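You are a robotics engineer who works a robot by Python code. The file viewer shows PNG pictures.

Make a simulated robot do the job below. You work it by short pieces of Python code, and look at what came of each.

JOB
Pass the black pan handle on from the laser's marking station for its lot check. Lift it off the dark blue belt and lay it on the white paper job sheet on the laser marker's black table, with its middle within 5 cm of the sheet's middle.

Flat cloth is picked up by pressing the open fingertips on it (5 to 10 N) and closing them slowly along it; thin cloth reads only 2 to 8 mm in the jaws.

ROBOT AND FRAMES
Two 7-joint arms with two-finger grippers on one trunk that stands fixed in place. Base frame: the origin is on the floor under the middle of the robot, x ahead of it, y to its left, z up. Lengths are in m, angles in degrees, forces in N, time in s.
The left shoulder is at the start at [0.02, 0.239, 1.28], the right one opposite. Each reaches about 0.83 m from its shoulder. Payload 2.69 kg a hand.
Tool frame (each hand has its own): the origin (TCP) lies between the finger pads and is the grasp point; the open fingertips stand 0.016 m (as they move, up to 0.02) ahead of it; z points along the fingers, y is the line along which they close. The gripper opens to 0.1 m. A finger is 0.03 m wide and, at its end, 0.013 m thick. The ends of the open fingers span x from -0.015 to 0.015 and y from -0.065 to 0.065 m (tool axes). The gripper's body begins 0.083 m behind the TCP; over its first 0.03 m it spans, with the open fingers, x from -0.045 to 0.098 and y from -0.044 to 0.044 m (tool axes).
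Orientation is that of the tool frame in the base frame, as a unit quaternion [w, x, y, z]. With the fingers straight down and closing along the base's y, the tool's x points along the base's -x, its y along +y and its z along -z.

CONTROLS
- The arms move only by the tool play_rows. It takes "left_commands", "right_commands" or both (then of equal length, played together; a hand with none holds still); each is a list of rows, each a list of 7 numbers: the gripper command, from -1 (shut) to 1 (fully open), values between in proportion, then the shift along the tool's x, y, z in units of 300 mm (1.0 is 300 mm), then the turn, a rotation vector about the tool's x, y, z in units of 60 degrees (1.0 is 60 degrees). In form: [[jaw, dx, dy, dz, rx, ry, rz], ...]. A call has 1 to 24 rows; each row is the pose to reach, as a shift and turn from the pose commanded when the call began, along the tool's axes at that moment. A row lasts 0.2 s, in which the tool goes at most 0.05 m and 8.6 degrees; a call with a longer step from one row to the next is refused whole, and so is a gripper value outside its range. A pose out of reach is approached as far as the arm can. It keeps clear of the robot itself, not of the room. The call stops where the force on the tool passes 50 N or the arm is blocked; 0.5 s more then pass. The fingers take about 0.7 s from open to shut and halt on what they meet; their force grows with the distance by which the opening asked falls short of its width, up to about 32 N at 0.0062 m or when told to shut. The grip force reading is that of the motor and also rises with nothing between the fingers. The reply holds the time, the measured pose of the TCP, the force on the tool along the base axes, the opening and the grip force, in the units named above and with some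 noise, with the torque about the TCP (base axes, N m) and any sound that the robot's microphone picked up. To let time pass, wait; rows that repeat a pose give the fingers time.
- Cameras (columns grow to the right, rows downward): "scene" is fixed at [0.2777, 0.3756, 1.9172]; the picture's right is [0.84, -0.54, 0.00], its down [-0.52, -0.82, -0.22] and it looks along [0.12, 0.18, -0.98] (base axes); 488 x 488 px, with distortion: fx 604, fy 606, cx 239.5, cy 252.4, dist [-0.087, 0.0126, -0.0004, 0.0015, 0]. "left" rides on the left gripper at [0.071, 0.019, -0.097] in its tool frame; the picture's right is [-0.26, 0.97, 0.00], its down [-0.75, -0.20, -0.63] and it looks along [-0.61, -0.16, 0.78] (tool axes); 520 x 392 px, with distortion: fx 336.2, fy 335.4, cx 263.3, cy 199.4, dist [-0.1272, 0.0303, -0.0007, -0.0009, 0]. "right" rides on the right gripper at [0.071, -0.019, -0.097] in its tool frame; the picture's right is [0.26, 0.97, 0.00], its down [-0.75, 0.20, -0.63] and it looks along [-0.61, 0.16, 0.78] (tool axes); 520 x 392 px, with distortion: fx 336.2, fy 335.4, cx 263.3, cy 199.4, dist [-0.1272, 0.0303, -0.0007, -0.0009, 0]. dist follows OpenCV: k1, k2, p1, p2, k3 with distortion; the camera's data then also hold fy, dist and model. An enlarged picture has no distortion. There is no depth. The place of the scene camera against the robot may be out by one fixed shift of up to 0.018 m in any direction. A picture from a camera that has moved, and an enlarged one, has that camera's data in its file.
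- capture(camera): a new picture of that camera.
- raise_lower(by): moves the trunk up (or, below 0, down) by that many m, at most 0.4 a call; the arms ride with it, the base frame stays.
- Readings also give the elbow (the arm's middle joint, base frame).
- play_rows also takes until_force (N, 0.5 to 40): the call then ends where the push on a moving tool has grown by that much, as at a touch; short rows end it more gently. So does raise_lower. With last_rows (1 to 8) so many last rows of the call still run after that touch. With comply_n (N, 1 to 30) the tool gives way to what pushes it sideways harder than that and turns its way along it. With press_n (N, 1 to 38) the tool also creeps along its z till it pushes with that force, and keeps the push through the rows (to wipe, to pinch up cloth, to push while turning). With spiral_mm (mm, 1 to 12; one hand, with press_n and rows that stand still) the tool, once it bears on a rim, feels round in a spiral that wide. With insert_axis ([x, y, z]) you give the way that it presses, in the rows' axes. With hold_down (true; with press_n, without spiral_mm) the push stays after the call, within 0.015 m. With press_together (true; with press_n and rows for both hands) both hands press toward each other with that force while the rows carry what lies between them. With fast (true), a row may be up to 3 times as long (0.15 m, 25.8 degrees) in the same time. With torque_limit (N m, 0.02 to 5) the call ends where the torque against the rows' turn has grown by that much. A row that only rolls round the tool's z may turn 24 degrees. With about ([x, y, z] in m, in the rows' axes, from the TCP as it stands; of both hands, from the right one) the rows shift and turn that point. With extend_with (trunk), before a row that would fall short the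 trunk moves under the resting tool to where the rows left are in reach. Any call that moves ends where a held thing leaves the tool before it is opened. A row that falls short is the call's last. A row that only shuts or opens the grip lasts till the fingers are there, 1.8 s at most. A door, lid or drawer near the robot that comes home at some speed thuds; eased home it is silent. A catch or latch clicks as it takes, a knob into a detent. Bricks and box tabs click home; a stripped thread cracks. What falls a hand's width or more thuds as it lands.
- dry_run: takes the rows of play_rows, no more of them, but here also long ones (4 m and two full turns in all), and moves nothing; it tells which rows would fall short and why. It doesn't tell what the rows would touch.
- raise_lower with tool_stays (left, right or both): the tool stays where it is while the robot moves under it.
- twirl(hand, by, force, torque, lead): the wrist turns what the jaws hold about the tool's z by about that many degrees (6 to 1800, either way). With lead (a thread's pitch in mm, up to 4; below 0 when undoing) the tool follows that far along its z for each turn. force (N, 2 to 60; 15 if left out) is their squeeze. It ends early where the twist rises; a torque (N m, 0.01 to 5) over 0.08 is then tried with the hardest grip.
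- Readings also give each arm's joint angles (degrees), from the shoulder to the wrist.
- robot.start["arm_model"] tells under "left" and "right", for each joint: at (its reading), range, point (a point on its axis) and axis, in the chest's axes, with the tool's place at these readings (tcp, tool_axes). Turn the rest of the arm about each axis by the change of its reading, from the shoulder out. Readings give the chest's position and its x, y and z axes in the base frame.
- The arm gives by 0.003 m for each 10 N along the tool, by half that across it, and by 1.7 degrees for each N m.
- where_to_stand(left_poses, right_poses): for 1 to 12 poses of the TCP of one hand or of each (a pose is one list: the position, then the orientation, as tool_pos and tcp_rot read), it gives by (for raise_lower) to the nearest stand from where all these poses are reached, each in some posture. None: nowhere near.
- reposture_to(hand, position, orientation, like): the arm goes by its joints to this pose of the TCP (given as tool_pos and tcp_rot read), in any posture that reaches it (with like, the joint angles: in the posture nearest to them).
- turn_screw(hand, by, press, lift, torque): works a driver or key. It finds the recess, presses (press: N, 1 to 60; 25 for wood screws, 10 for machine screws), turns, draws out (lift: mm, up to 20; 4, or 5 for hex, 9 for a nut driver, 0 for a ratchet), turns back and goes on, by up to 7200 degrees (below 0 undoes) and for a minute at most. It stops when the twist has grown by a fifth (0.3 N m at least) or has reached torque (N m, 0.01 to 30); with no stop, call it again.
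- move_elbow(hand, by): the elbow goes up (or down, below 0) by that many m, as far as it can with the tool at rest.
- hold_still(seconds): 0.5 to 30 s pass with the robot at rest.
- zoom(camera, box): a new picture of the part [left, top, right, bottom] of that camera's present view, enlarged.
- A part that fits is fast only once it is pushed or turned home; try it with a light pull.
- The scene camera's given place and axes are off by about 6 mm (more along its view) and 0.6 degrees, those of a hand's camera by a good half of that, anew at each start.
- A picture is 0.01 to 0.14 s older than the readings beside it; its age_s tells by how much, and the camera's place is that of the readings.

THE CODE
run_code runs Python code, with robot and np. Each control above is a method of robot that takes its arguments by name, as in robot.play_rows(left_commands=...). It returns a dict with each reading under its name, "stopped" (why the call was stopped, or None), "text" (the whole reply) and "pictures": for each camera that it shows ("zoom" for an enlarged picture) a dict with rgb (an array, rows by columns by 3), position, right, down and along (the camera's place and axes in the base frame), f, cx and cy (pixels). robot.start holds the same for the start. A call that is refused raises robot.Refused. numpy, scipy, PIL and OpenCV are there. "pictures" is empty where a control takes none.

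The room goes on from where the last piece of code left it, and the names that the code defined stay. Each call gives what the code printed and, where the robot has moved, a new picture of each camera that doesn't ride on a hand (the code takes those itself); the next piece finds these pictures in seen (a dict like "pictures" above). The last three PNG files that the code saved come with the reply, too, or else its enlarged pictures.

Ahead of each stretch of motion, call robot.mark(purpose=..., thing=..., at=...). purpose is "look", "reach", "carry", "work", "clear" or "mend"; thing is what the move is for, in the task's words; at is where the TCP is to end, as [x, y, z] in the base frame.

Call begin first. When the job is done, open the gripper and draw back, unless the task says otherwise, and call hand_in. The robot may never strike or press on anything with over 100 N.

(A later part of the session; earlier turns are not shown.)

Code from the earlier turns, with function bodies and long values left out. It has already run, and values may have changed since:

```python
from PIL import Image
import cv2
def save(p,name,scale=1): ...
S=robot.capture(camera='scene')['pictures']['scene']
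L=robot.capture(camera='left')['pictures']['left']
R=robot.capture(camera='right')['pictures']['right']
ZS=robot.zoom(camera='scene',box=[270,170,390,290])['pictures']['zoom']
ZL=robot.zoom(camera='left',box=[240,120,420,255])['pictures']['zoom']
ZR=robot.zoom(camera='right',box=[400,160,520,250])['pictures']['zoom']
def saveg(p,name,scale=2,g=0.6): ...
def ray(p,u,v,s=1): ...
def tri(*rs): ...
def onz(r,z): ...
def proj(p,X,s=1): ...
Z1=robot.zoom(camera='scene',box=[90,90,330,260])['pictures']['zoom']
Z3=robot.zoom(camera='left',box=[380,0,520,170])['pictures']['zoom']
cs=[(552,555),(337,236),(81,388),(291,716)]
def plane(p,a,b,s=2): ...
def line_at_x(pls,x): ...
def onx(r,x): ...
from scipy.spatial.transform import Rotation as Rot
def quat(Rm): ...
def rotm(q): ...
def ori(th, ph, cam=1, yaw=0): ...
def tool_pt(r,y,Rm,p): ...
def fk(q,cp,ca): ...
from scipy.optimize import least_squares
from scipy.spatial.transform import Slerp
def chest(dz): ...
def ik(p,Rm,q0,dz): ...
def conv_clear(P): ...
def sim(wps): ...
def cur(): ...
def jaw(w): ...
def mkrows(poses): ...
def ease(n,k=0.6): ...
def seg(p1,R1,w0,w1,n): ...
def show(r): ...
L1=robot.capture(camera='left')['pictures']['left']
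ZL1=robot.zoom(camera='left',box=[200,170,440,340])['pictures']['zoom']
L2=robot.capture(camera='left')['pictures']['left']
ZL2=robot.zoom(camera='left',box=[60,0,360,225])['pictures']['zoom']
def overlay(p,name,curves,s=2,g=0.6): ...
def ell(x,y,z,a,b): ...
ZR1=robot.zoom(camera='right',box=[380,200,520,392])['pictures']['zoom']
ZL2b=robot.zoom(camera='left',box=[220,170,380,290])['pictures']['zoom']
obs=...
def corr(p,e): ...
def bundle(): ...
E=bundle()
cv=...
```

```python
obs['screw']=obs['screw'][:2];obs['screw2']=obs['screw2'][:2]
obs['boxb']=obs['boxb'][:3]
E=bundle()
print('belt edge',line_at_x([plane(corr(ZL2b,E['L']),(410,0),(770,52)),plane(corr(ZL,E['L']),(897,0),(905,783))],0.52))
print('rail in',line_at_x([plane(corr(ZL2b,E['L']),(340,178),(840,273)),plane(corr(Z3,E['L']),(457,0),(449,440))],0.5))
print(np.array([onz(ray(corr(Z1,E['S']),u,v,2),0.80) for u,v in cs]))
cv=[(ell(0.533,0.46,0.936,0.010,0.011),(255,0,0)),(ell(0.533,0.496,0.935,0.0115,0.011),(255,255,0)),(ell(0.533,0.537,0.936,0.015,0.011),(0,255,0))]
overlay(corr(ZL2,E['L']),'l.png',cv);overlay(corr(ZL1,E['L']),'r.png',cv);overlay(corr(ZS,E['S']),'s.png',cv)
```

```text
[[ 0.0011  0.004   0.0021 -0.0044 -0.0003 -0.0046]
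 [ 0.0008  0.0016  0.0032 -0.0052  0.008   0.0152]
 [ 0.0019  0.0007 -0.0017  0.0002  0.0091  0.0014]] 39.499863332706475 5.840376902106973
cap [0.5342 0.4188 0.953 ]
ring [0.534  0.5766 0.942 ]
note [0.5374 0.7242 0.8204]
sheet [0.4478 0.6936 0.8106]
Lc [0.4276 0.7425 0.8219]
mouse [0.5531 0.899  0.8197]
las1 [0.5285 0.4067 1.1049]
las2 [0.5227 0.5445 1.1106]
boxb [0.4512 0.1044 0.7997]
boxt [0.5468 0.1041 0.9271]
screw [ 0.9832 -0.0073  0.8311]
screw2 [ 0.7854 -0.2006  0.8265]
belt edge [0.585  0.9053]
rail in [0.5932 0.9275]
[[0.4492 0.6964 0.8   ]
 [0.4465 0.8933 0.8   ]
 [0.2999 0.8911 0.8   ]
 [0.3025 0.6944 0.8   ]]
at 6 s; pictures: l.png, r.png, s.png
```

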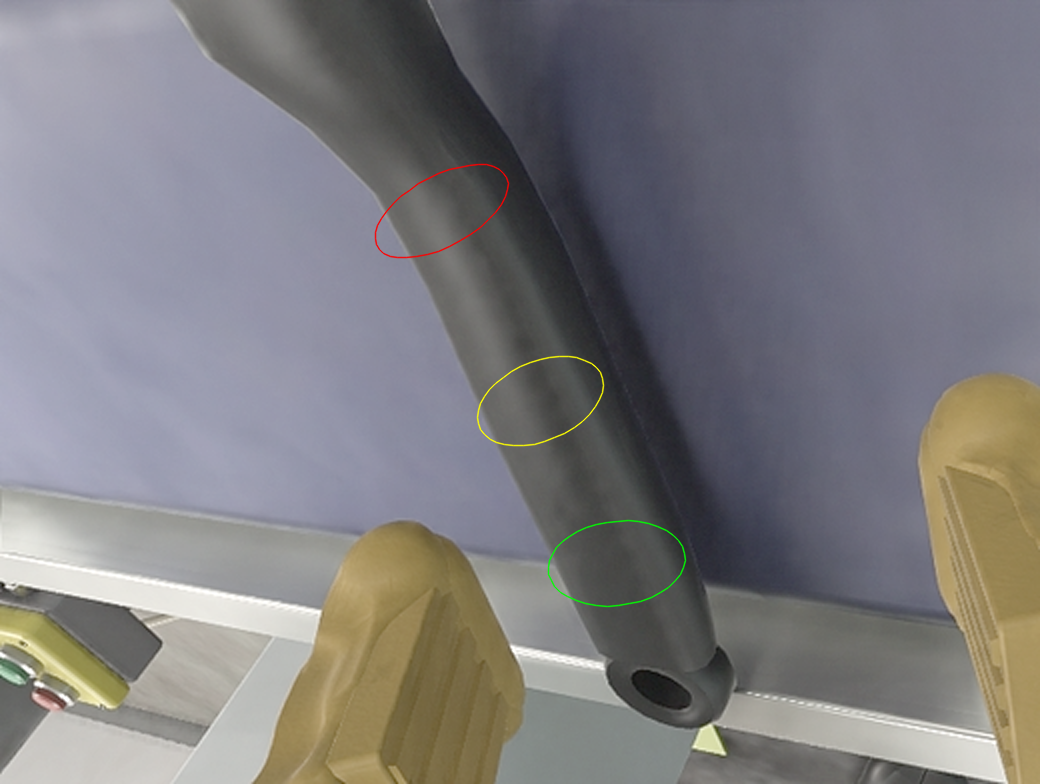

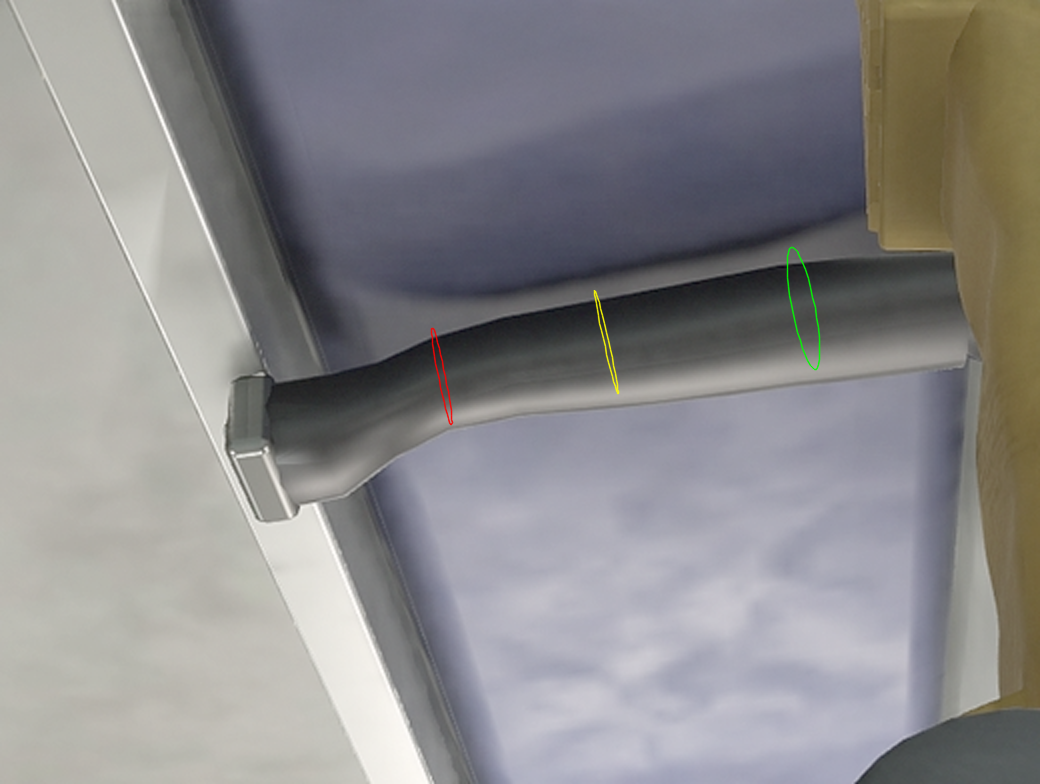

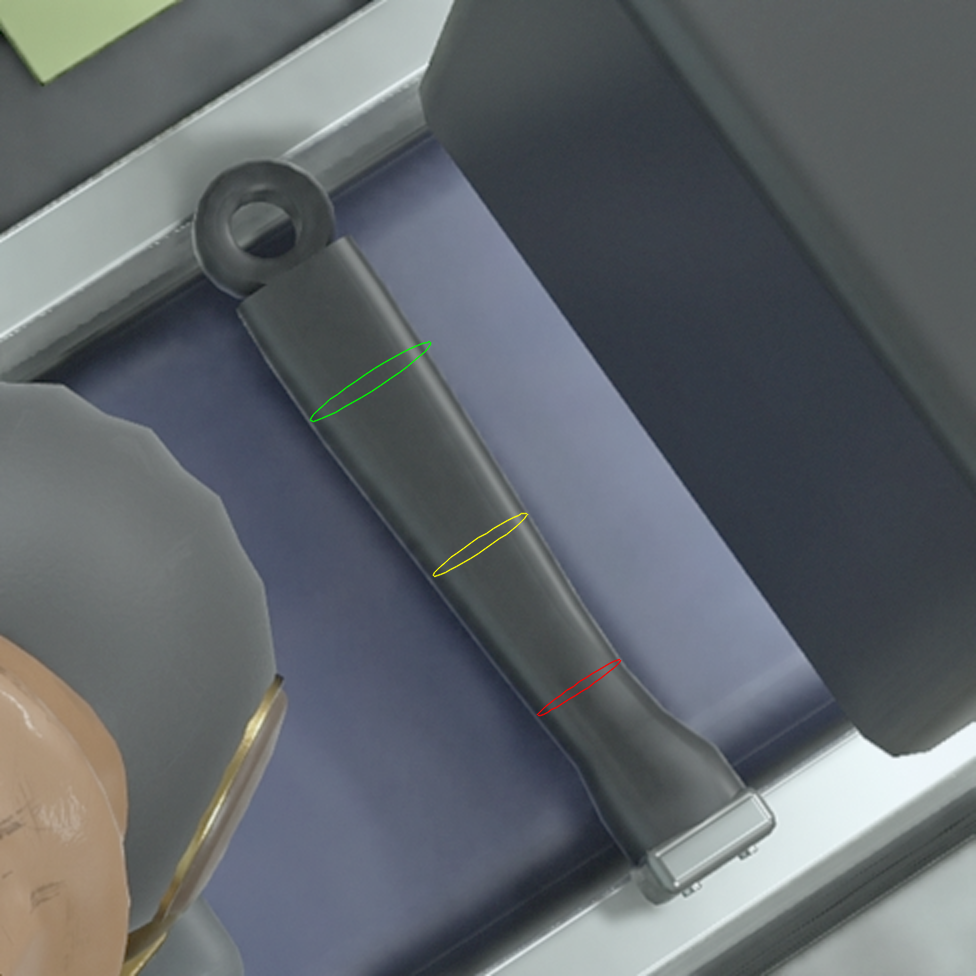

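```python
for n in obs: print(n,tri(*[ray(p,u,v,2) for _,p,u,v in obs[n]]))
import itertools
for n in ('note','sheet','cap','boxb'):
    for i,j in itertools.combinations(range(len(obs[n])),2):
        print(n,i,j,tri(*[ray(*obs[n][k][1:],2) for k in (i,j)]))
```

```text
cap (array([0.539 , 0.4179, 0.9457]), [0.0071, 0.0041, 0.0032, 0.0013, 0.0011])
ring (array([0.5412, 0.5818, 0.9316]), [0.0044, 0.0037, 0.0027, 0.0032])
note (array([0.5318, 0.706 , 0.8584]), [0.0149, 0.0248, 0.0313, 0.0517])
sheet (array([0.459 , 0.7167, 0.7594]), [0.0016, 0.0035, 0.0023])
Lc (array([0.4405, 0.7769, 0.7515]), [0.0026, 0.0026])
mouse (array([0.5627, 0.9144, 0.8075]), [0.0008, 0.0008])
las1 (array([0.5337, 0.4076, 1.0996]), [0.0063, 0.0051, 0.0019])
las2 (array([0.53  , 0.5503, 1.1022]), [0.0022, 0.0022])
boxb (array([0.4495, 0.0972, 0.8024]), [0.0025, 0.0009, 0.003])
boxt (array([0.5466, 0.0977, 0.9287]), [0.0024, 0.0019, 0.0006])
screw (array([ 0.9799, -0.0077,  0.8332]), [0.0012, 0.0012])
screw2 (array([ 0.7844, -0.2038,  0.8323]), [0.0016, 0.0016])
note 0 1 (array([0.5598, 0.7547, 0.7549]), [0.001, 0.001])
note 0 2 (array([0.5561, 0.7497, 0.7702]), [0.0009, 0.0009])
note 0 3 (array([0.5496, 0.7036, 0.8878]), [0.024, 0.024])
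note 1 2 (array([0.5379, 0.7304, 0.7963]), [0.0004, 0.0004])
note 1 3 (array([0.5261, 0.6763, 0.8909]), [0.0365, 0.0365])
note 2 3 (array([0.526 , 0.6764, 0.8825]), [0.0402, 0.0402])
sheet 0 1 (array([0.4633, 0.7236, 0.7388]), [0.0007, 0.0007])
sheet 0 2 (array([0.4596, 0.7164, 0.763 ]), [0.0006, 0.0006])
sheet 1 2 (array([0.4435, 0.6952, 0.7981]), [0.0006, 0.0006])
cap 0 1 (array([0.5365, 0.4202, 0.9481]), [0.0052, 0.0052])
cap 0 2 (array([0.5362, 0.4208, 0.9523]), [0.0041, 0.0041])
cap 0 3 (array([0.5433, 0.4249, 0.9371]), [0.0013, 0.0013])
cap 0 4 (array([0.5428, 0.4246, 0.9399]), [0.0016, 0.0016])
cap 1 2 (array([0.5236, 0.4193, 0.9603]), [0.0007, 0.0007])
cap 1 3 (array([0.5373, 0.4152, 0.9457]), [0.0015, 0.0015])
cap 1 4 (array([0.5371, 0.415 , 0.9459]), [0.0015, 0.0015])
cap 2 3 (array([0.5389, 0.4154, 0.9474]), [0.0008, 0.0008])
cap 2 4 (array([0.539 , 0.4155, 0.9472]), [0.0009, 0.0009])
cap 3 4 (array([0.5385, 0.4154, 0.9466]), [0.0, 0.0])
boxb 0 1 (array([0.4438, 0.1079, 0.8126]), [0.0005, 0.0005])
boxb 0 2 (array([0.4501, 0.0973, 0.8015]), [0.0027, 0.0027])
boxb 1 2 (array([0.4504, 0.097 , 0.8034]), [0.0018, 0.0018])
at 6 s; pictures: none, as the robot has not moved
```

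```python
obs['note']=obs['note'][:3]
E=bundle()
print('belt edge',line_at_x([plane(corr(ZL2b,E['L']),(410,0),(770,52)),plane(corr(ZL,E['L']),(897,0),(905,783))],0.52))
print('rail in',line_at_x([plane(corr(ZL2b,E['L']),(340,178),(840,273)),plane(corr(Z3,E['L']),(457,0),(449,440))],0.5))
print(np.array([onz(ray(corr(Z1,E['S']),u,v,2),0.78) for u,v in cs]))
cv=[(ell(0.536,0.46,0.932,0.010,0.011),(255,0,0)),(ell(0.536,0.496,0.930,0.012,0.012),(255,255,0)),(ell(0.536,0.537,0.931,0.015,0.012),(0,255,0))]
overlay(corr(ZL2,E['L']),'l.png',cv);overlay(corr(ZL1,E['L']),'r.png',cv);overlay(corr(ZS,E['S']),'s.png',cv)
```

```text
[[ 0.0003  0.0057 -0.0017 -0.0037  0.0018  0.0012]
 [-0.0007  0.0002  0.0036 -0.0085  0.0015  0.0042]
 [ 0.0011  0.0008 -0.0012 -0.0007  0.0067 -0.0004]] 1.4094344080174683 0.3694807604523635
cap [0.5342 0.4157 0.9529]
ring [0.5349 0.5734 0.9423]
note [0.5473 0.7326 0.7914]
sheet [0.4521 0.6975 0.7912]
Lc [0.4332 0.7513 0.7929]
mouse [0.5566 0.8969 0.821 ]
las1 [0.5288 0.4042 1.1044]
las2 [0.5249 0.5434 1.1066]
boxb [0.4508 0.1015 0.8057]
boxt [0.546  0.1017 0.9314]
screw [ 0.9863 -0.0115  0.8351]
screw2 [ 0.7894 -0.2072  0.8324]
belt edge [0.5784 0.9099]
rail in [0.5869 0.9309]
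[[0.454  0.7007 0.78  ]
 [0.4525 0.9019 0.78  ]
 [0.3028 0.9004 0.78  ]
 [0.3043 0.6996 0.78  ]]
at 6 s; pictures: l.png, r.png, s.png
```

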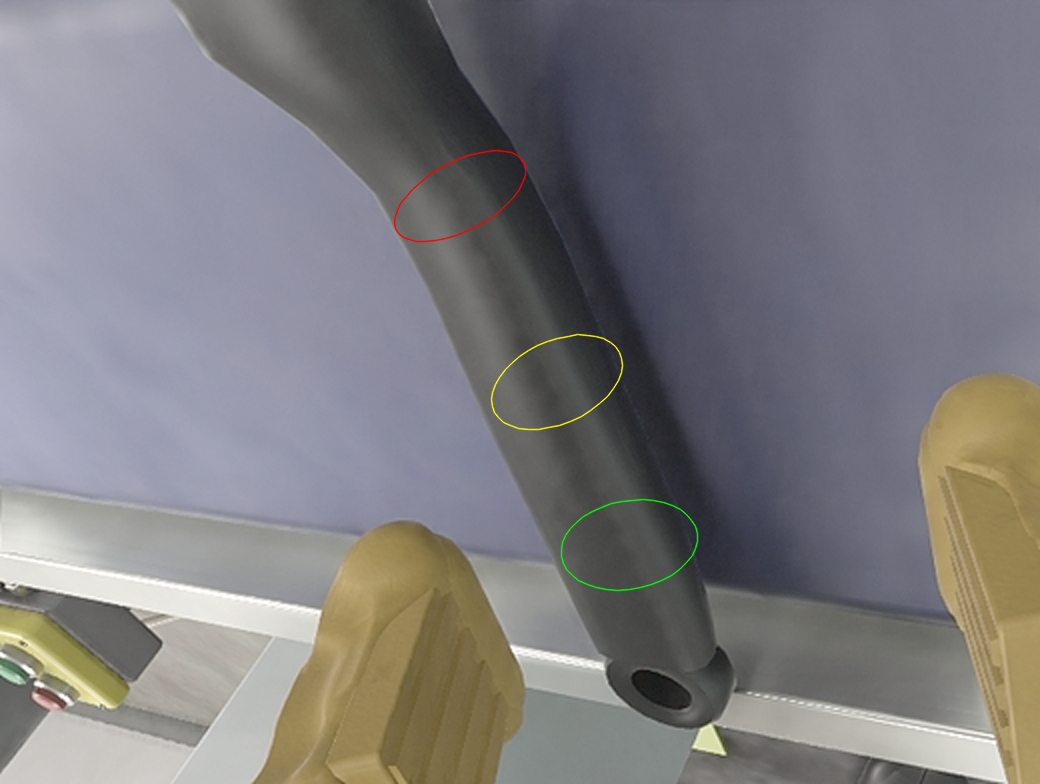

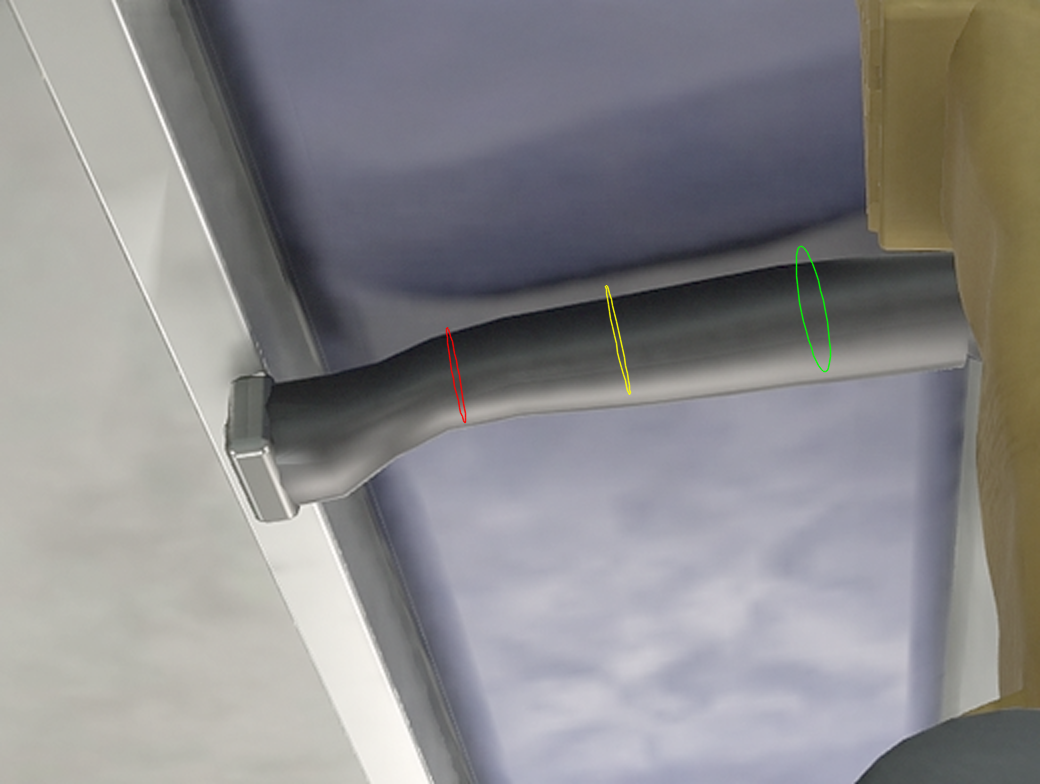

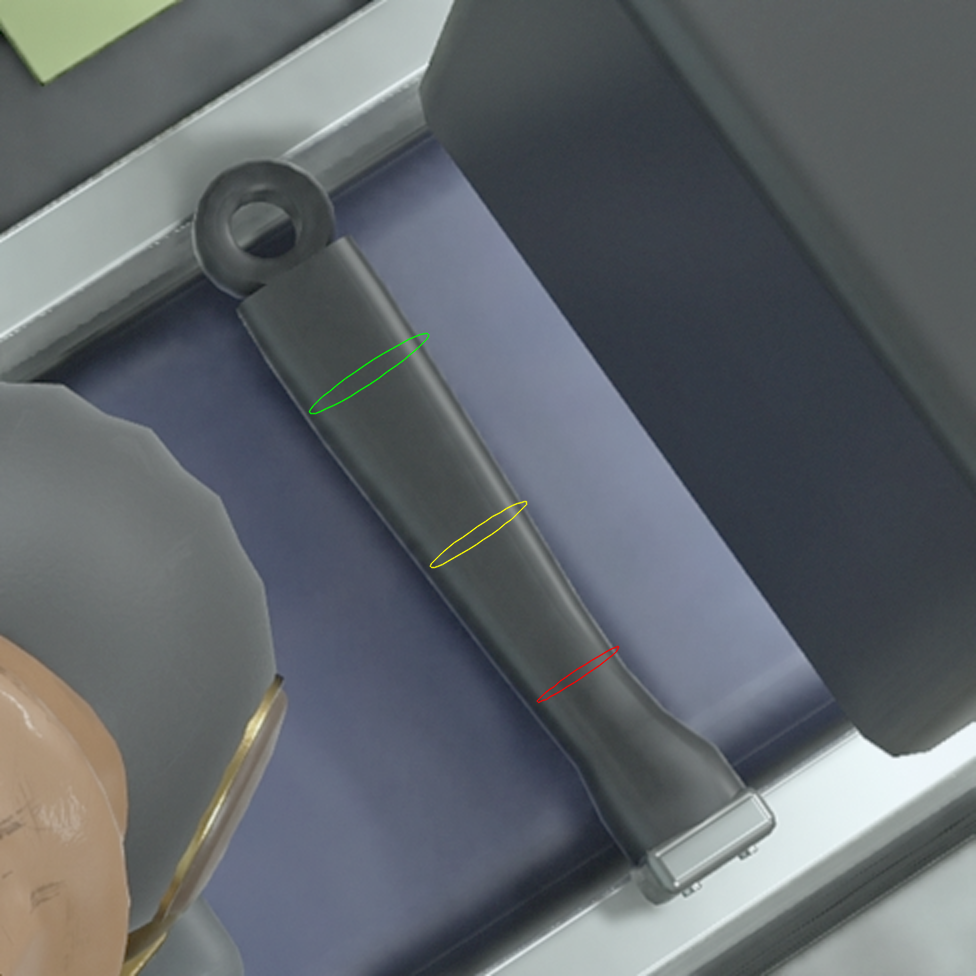

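```python
Rg=ori(23,15,-1)
G=np.array([0.532,0.490,0.9425])
robot.mark(purpose='reach',thing='black pan handle',at=G.tolist())
last=robot.play_rows(left_commands=mkrows(seg(G-0.027*Rg[:,2],Rg,0.052,0.044,5)));show(last)
L3=robot.capture(camera='left')['pictures']['left']
ZS3=robot.zoom(camera='scene',box=[260,170,400,310])['pictures']['zoom']
cv=[(ell(0.5365,0.46,0.9335,0.010,0.011),(255,0,0)),(ell(0.5365,0.492,0.932,0.012,0.012),(255,255,0)),(ell(0.5365,0.537,0.933,0.015,0.012),(0,255,0))]
p0,R0=cur();cv.append(([p0,p0+0.038*R0[:,2]],(0,255,255)))
overlay(corr(L3,E['L']),'l.png',cv);overlay(corr(ZS3,E['S']),'s.png',cv)
```

```text
{'stopped': None, 'time_s': 8.7, 'left_tool_pos': [0.5206, 0.4852, 0.9675], 'left_tcp_rot': [-0.23, 0.706, -0.669, 0.049], 'left_contact_force': [0.0, 0.4, 0.3], 'left_ft_torque': [-0.02, 0.03, -0.02], 'left_opening': 0.0442, 'left_grasp_force': 0.0, 'left_joint angles': [133.6, 9.7, -26.0, 98.8, 43.7, -10.2, 29.9], 'left_elbow': [0.2693, 0.307, 1.3813], 'right_tool_pos': [0.3596, 0.0591, 1.1296], "left joints allow a turn about the tool's z of": [300.0, -160.0], 'chest position': [0.0199, 0.0003, 1.1796]}
at 9 s; pictures: scene, l.png, s.png
```

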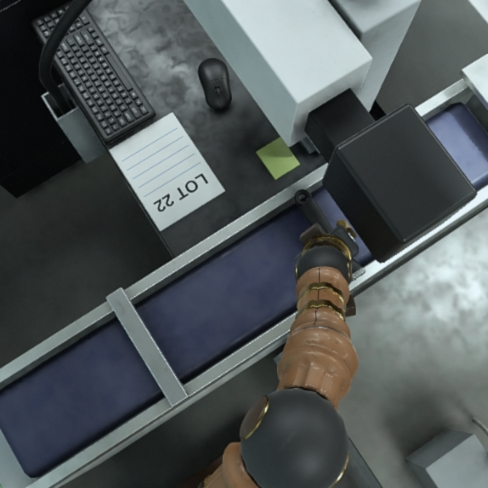

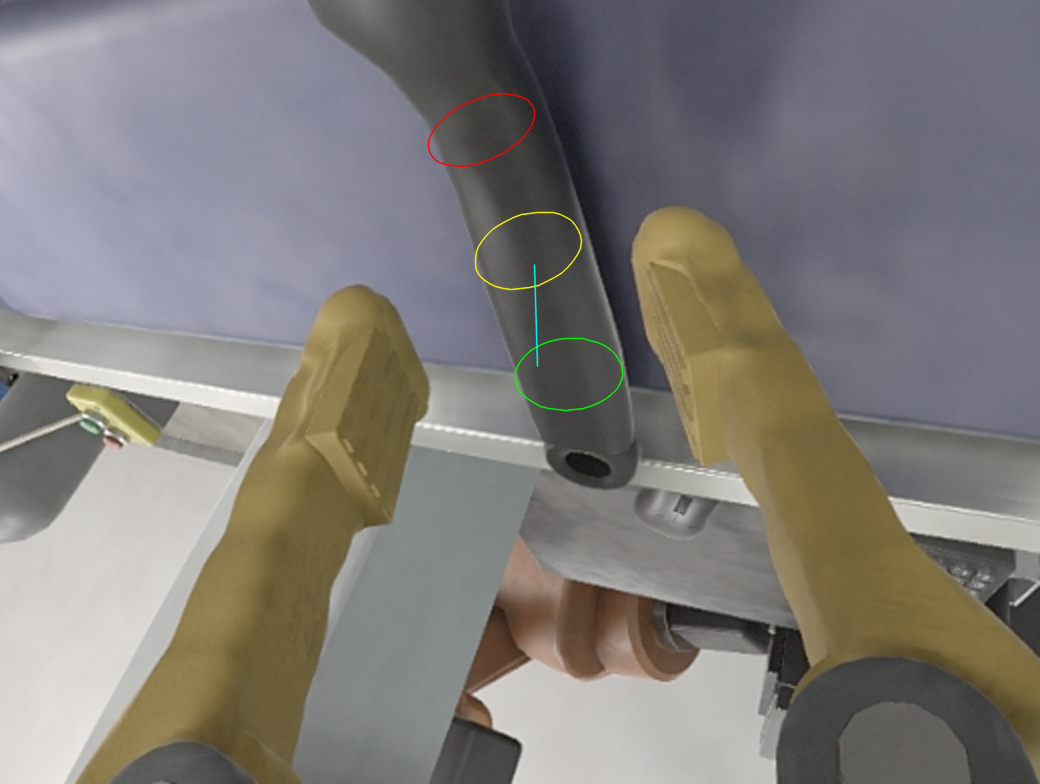

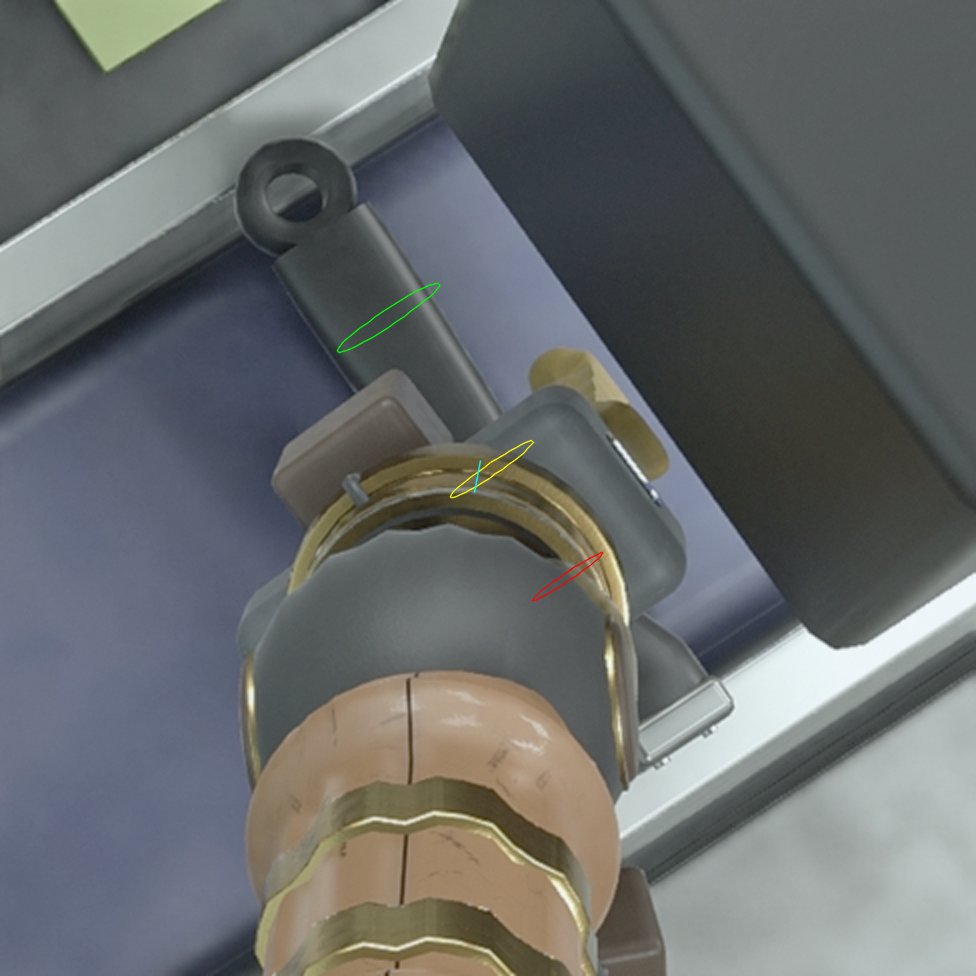

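```python
G=np.array([0.5315,0.490,0.9415])
last=robot.play_rows(left_commands=mkrows(seg(G,Rg,0.044,0.038,5)),until_force=3);show(last)
L4=robot.capture(camera='left')['pictures']['left']
p0,R0=cur();cv[-1]=([p0,p0+0.018*R0[:,2]],(0,255,255))
overlay(corr(L4,E['L']),'l.png',cv)
ZR4=robot.zoom(camera='right',box=[430,200,520,290])['pictures']['zoom'];saveg(ZR4,'r.png')
```

```text
{'stopped': "stopped in row 5 (left hand): the force on the tool changed by as much as was asked; the commanded pose now lies on the row's line, as far along as the tool got", 'time_s': 10.7, 'left_tool_pos': [0.5279, 0.4891, 0.945], 'left_tcp_rot': [-0.229, 0.706, -0.669, 0.048], 'left_contact_force': [-0.5, 0.3, 0.2], 'left_ft_torque': [0.03, 0.02, -0.04], 'left_opening': 0.0368, 'left_grasp_force': 0.1, 'left_joint angles': [129.8, 11.4, -24.5, 95.6, 43.8, -9.0, 29.9], 'left_elbow': [0.2743, 0.3127, 1.3626], 'right_tool_pos': [0.3586, 0.0576, 1.1296], "left joints allow a turn about the tool's z of": [300.0, -160.0], 'chest position': [0.0198, 0.0002, 1.1796]}
at 11 s; pictures: scene, l.png, r.png
```

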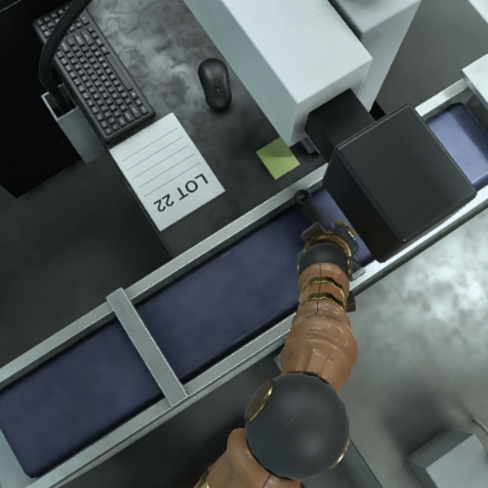

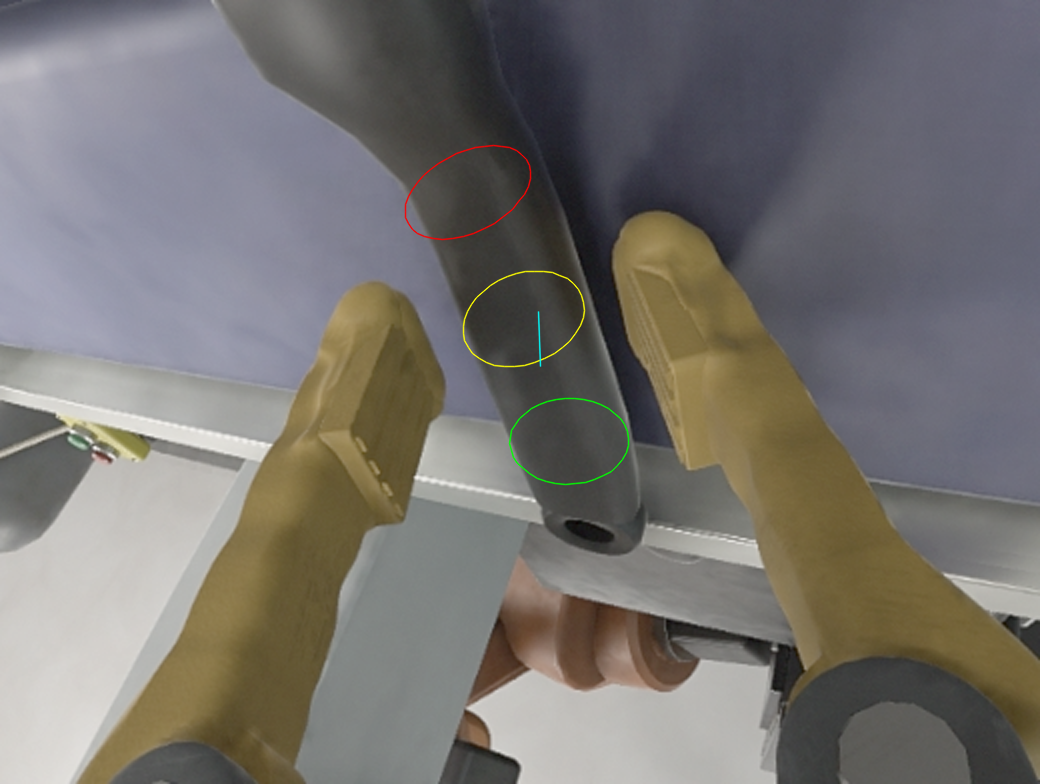

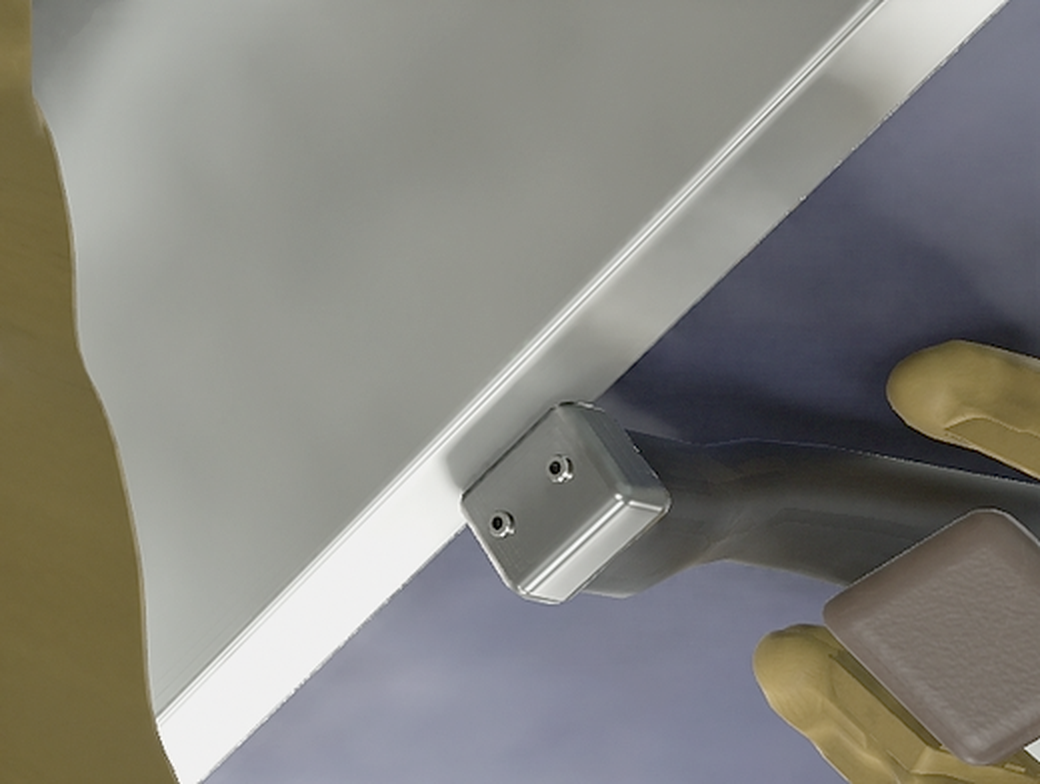

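```python
G2=np.array([0.5305,0.4893,0.944])
robot.mark(purpose='reach',thing='black pan handle',at=G2.tolist())
p0,R0=cur()
last=robot.play_rows(left_commands=mkrows([((p0+G2)/2,R0,0.029),(G2,R0,0.021),(G2,R0,0.0)]));show(last)
L5=robot.capture(camera='left')['pictures']['left']
saveg(L5,'l.png')
ZR5=robot.zoom(camera='right',box=[430,200,520,290])['pictures']['zoom'];saveg(ZR5,'r.png')
```

```text
{'stopped': None, 'time_s': 12.2, 'left_tool_pos': [0.5322, 0.4904, 0.9449], 'left_tcp_rot': [-0.23, 0.706, -0.667, 0.051], 'left_contact_force': [0.1, 0.1, 1.7], 'left_ft_torque': [0.02, -0.02, 0.03], 'left_opening': 0.0244, 'left_grasp_force': 30.8, 'left_joint angles': [129.3, 11.4, -24.5, 94.9, 43.9, -9.1, 30.1], 'left_elbow': [0.2802, 0.3141, 1.3596], 'right_tool_pos': [0.3584, 0.0576, 1.1297], "left joints allow a turn about the tool's z of": [300.0, -160.0], 'chest position': [0.0197, 0.0001, 1.1796]}
at 12 s; pictures: scene, l.png, r.png
```

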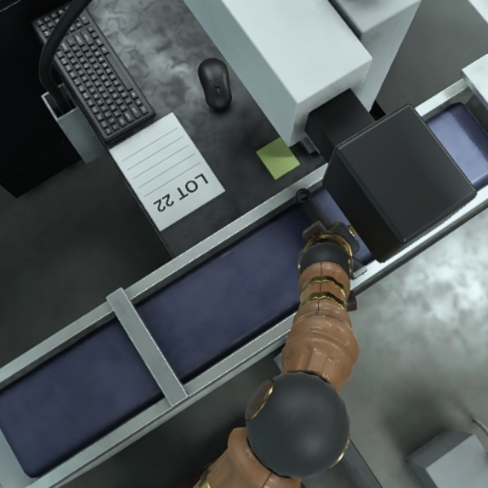

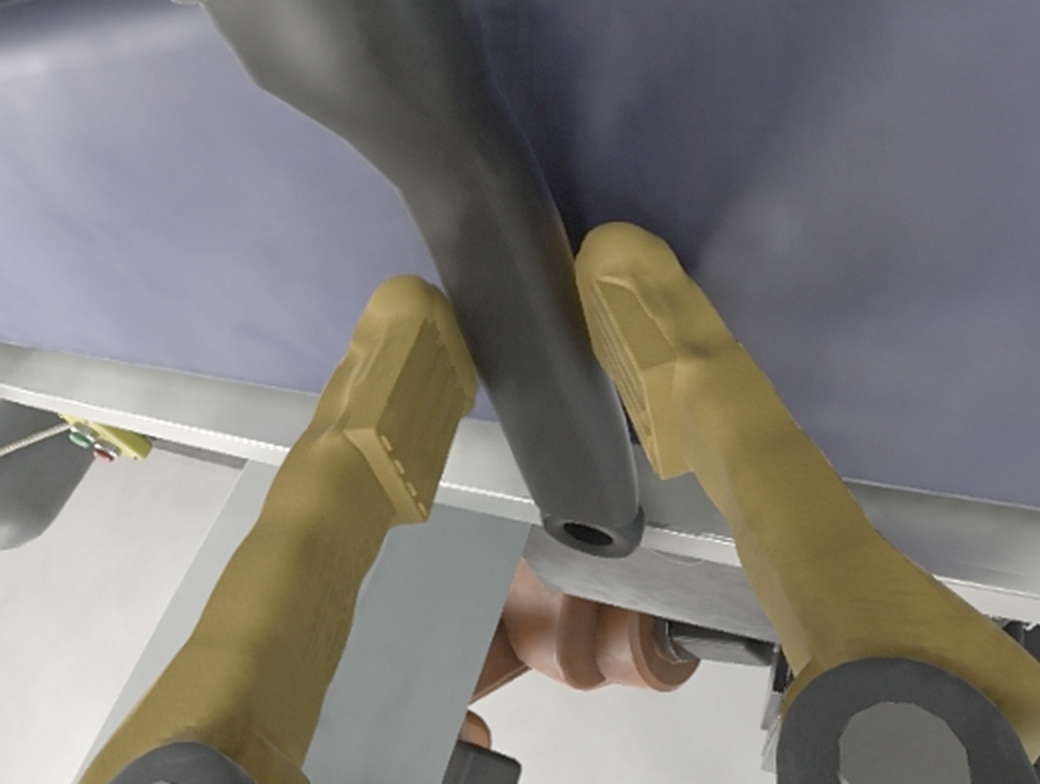

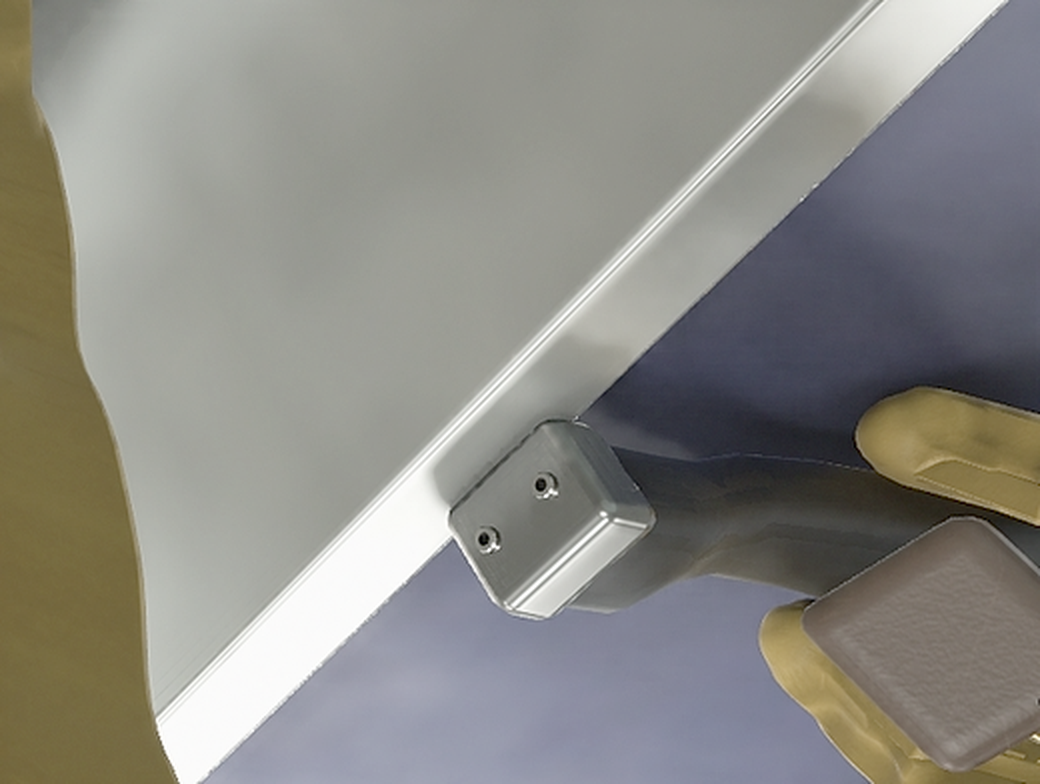

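```python
def bez(P,n,R1,w=0.0,k=0.6):
    p0,R0=cur();P=np.array([p0]+list(P),float);from scipy.special import comb
    m=len(P)-1;T=np.linspace(0,1,400)
    C=sum(comb(m,i)*(T**i*(1-T)**(m-i))[:,None]*P[i] for i in range(m+1))
    s=np.r_[0,np.cumsum(np.linalg.norm(np.diff(C,axis=0),axis=1))];s/=s[-1]
    sl=Slerp([0,1],Rot.from_matrix([R0,R1]))
    return [(np.array([np.interp(t,s,C[:,j]) for j in range(3)]),sl(min(t,1)).as_matrix(),w) for t in ease(n,k)]
Gp,GR=cur()
PL=np.array([0.373,0.787,0.822])
robot.mark(purpose='carry',thing='black pan handle',at=PL.tolist())
last=robot.play_rows(left_commands=mkrows(bez([[0.515,0.49,0.975],[0.465,0.497,0.998]],6,Rg)));show(last)
L6=robot.capture(camera='left')['pictures']['left']
saveg(L6,'l.png')
```

```text
{'stopped': None, 'time_s': 13.8, 'left_tool_pos': [0.466, 0.4962, 0.9957], 'left_tcp_rot': [-0.23, 0.705, -0.669, 0.05], 'left_contact_force': [-0.3, -0.5, -1.4], 'left_ft_torque': [0.01, 0.0, 0.02], 'left_opening': 0.0235, 'left_grasp_force': 28.3, 'left_joint angles': [144.7, 13.5, -28.2, 110.2, 40.3, -6.1, 25.2], 'left_elbow': [0.2195, 0.3295, 1.4188], 'right_tool_pos': [0.3597, 0.0576, 1.1287], "left joints allow a turn about the tool's z of": [300.0, -170.0], 'chest position': [0.0198, 0.0003, 1.1796]}
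at 14 s; pictures: scene, l.png
```

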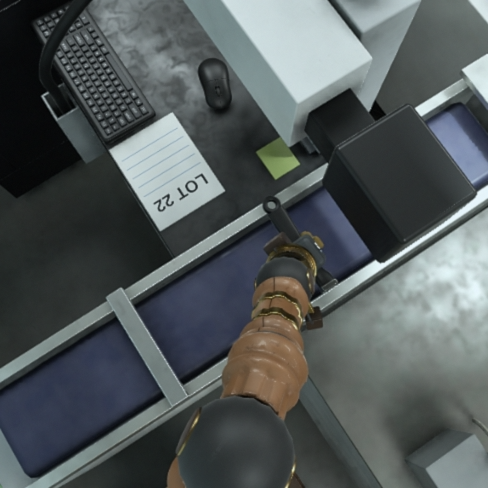

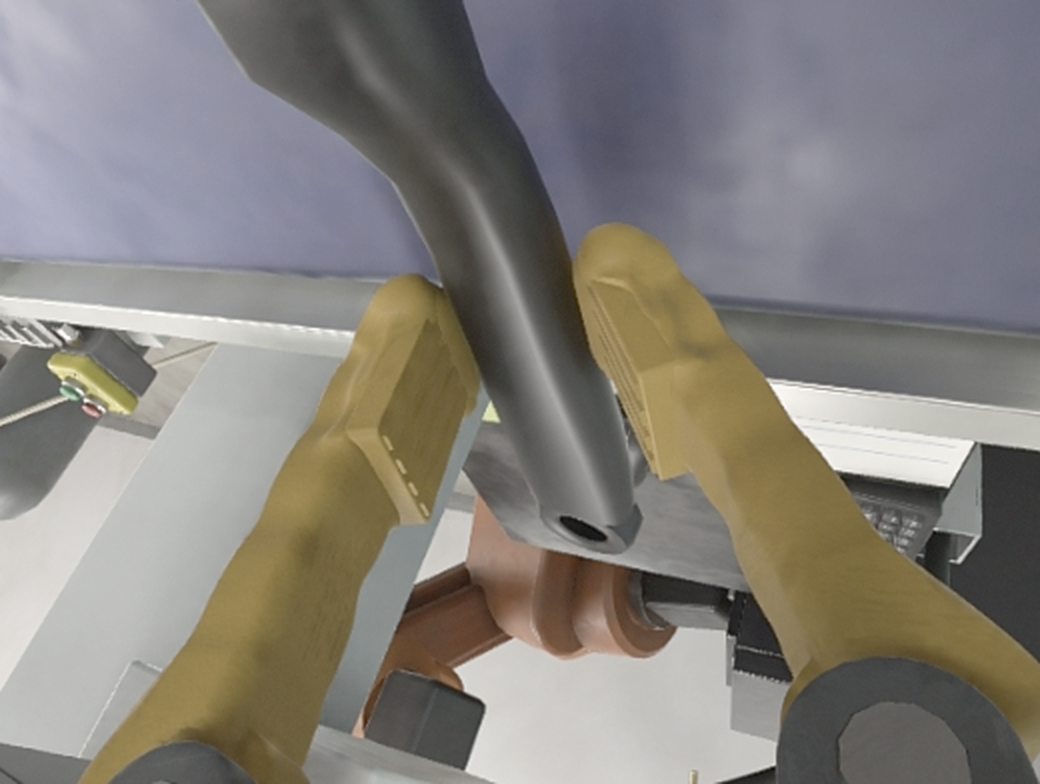

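```python
path=bez([[0.40,0.56,1.02],[0.373,0.79,1.04],[0.373,0.787,0.96],[0.373,0.787,0.86]],16,Rg)
for p,_,_ in path: print(p.round(3))
d=robot.dry_run(left_commands=mkrows(path+[([0.373,0.787,z],Rg,0) for z in (0.84,0.82,0.81,0.80,0.78)]));print(d)
```

```text
[0.458 0.506 0.999]
[0.448 0.52  1.003]
[0.437 0.54  1.007]
[0.427 0.563 1.01 ]
[0.417 0.591 1.013]
[0.408 0.62  1.014]
[0.399 0.652 1.013]
[0.392 0.684 1.009]
[0.385 0.715 1.   ]
[0.38  0.744 0.986]
[0.376 0.766 0.965]
[0.374 0.779 0.939]
[0.373 0.785 0.914]
[0.373 0.787 0.891]
[0.373 0.787 0.873]
[0.373 0.787 0.86 ]
{'stopped': None, 'text': 'every row is in reach', 'every row is in reach': '', 'pictures': {}}
at 14 s; pictures: scene
```

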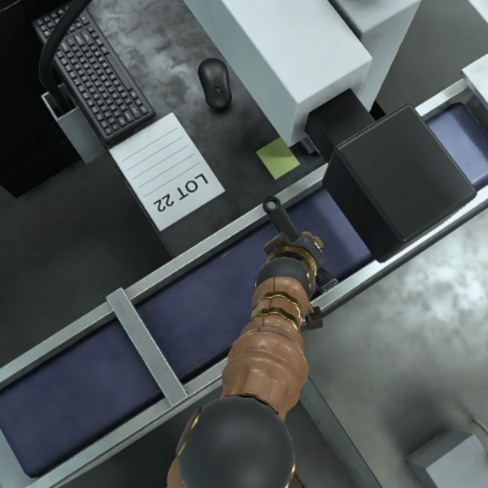

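```python
last=robot.play_rows(left_commands=mkrows(path));show(last)
L7=robot.capture(camera='left')['pictures']['left']
ZS7=robot.zoom(camera='scene',box=[85,90,255,260])['pictures']['zoom']
sh=[onz(ray(corr(Z1,E['S']),u,v,2),0.79) for u,v in cs]
cv=[([a+(b-a)*t for a,b in zip(sh,sh[1:]+sh[:1]) for t in np.linspace(0,1,20) if (a+(b-a)*t)[1]>0.74],(255,0,0))]
overlay(corr(L7,E['L']),'l.png',cv,g=0.8);saveg(ZS7,'s.png')
```

```text
{'stopped': None, 'time_s': 18.1, 'left_tool_pos': [0.3701, 0.7865, 0.8608], 'left_tcp_rot': [-0.23, 0.705, -0.669, 0.047], 'left_contact_force': [0.4, 0.2, -0.5], 'left_ft_torque': [0.02, 0.01, 0.0], 'left_opening': 0.0235, 'left_grasp_force': 28.2, 'left_joint angles': [120.2, 60.5, -24.2, 57.7, 27.3, -24.4, 6.5], 'left_elbow': [0.1637, 0.5224, 1.2328], 'right_tool_pos': [0.3598, 0.0577, 1.1287], "left joints allow a turn about the tool's z of": [220.0, -180.0], 'chest position': [0.0199, 0.0004, 1.1796]}
at 18 s; pictures: scene, l.png, s.png
```

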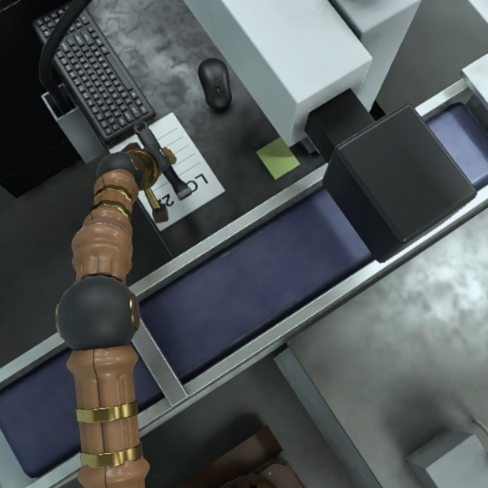

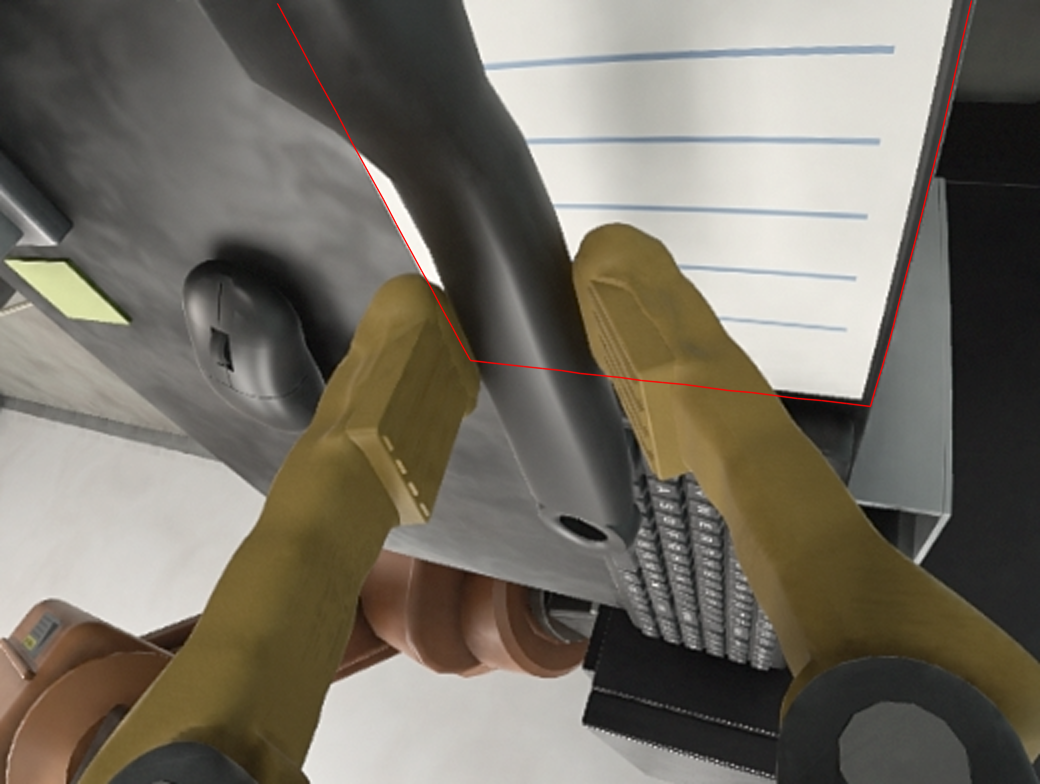

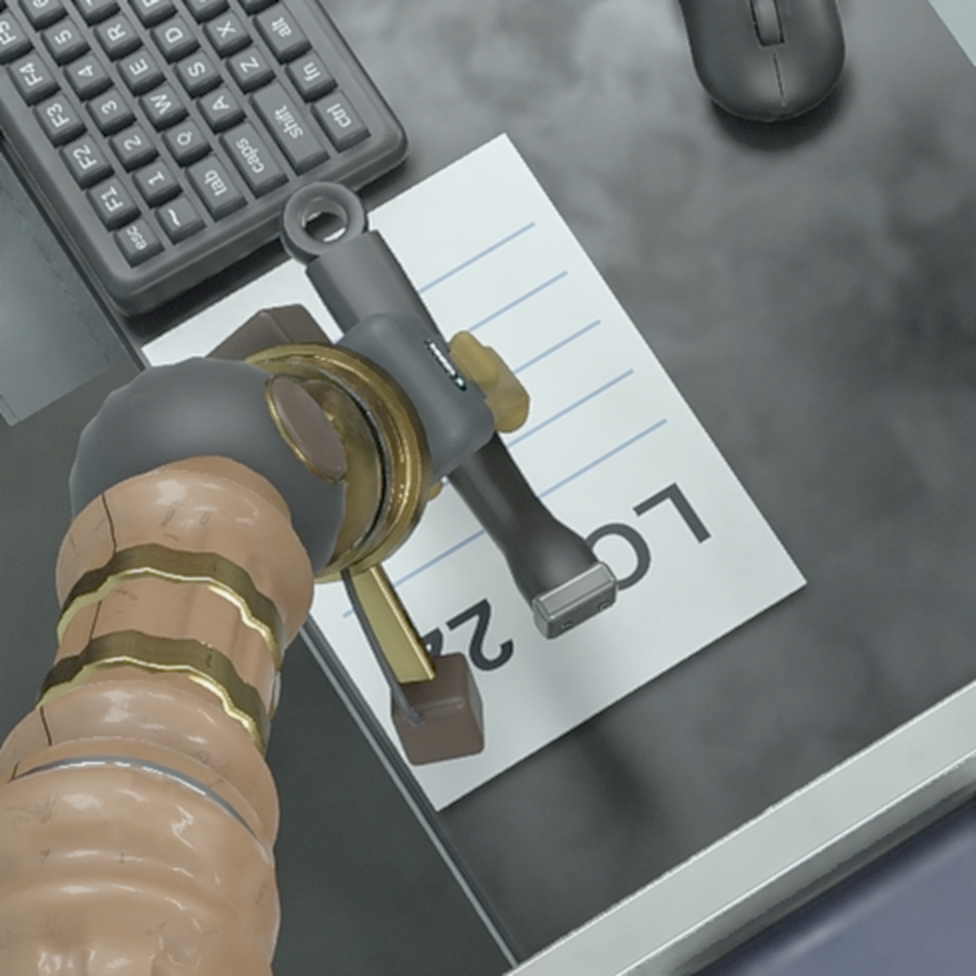

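```python
obs['c3']=[('S',Z1,81,388),('L',L7,863,398)]
obs['l1']=[('S',Z1,223,578),('L',L7,894,49)]
obs['l3']=[('S',Z1,177,507),('L',L7,867,216)]
obs['l5']=[('S',Z1,132,435),('L',L7,846,330)]
E2=bundle()
zt=0.786
sh=np.array([onz(ray(corr(Z1,E2['S']),u,v,2),zt) for u,v in cs]);print(sh,sh.mean(0))
print('handle ends',onz(ray(corr(ZS7,E2['S']),300,190,2),0.855),onz(ray(corr(ZS7,E2['S']),582,603,2),0.866))
print('keyboard',onz(ray(corr(ZS7,E2['S']),270,245,2),zt))
```

```text
[[ 0.0006  0.0061 -0.0001 -0.0024  0.0017  0.0035]
 [ 0.0001  0.0001  0.003  -0.0089 -0.0002  0.0054]
 [ 0.0013  0.0008 -0.0016 -0.0004  0.0065  0.0003]] 1.3553680849154084 0.34949521358433777
cap [0.5341 0.416  0.9531]
ring [0.535  0.5739 0.9422]
note [0.5483 0.7333 0.7907]
sheet [0.4531 0.6986 0.79  ]
Lc [0.4343 0.7528 0.7912]
mouse [0.5572 0.8973 0.8212]
las1 [0.5287 0.4045 1.1047]
las2 [0.5251 0.5437 1.1069]
boxb [0.4501 0.1016 0.8061]
boxt [0.5453 0.1017 0.9319]
screw [ 0.9853 -0.0123  0.8359]
screw2 [ 0.788  -0.2077  0.8333]
c3 [0.3041 0.8993 0.7847]
l1 [0.3133 0.7797 0.7761]
l3 [0.3132 0.8212 0.7822]
l5 [0.3134 0.8645 0.7844]
[[0.454  0.6997 0.786 ]
 [0.453  0.8998 0.786 ]
 [0.3041 0.8987 0.786 ]
 [0.3051 0.6989 0.786 ]] [0.37905  0.799275 0.786   ]
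handle ends [0.3742 0.8864 0.855 ] [0.3768 0.7094 0.866 ]
keyboard [0.3611 0.9076 0.786 ]
at 18 s; pictures: none, as the robot has not moved
```

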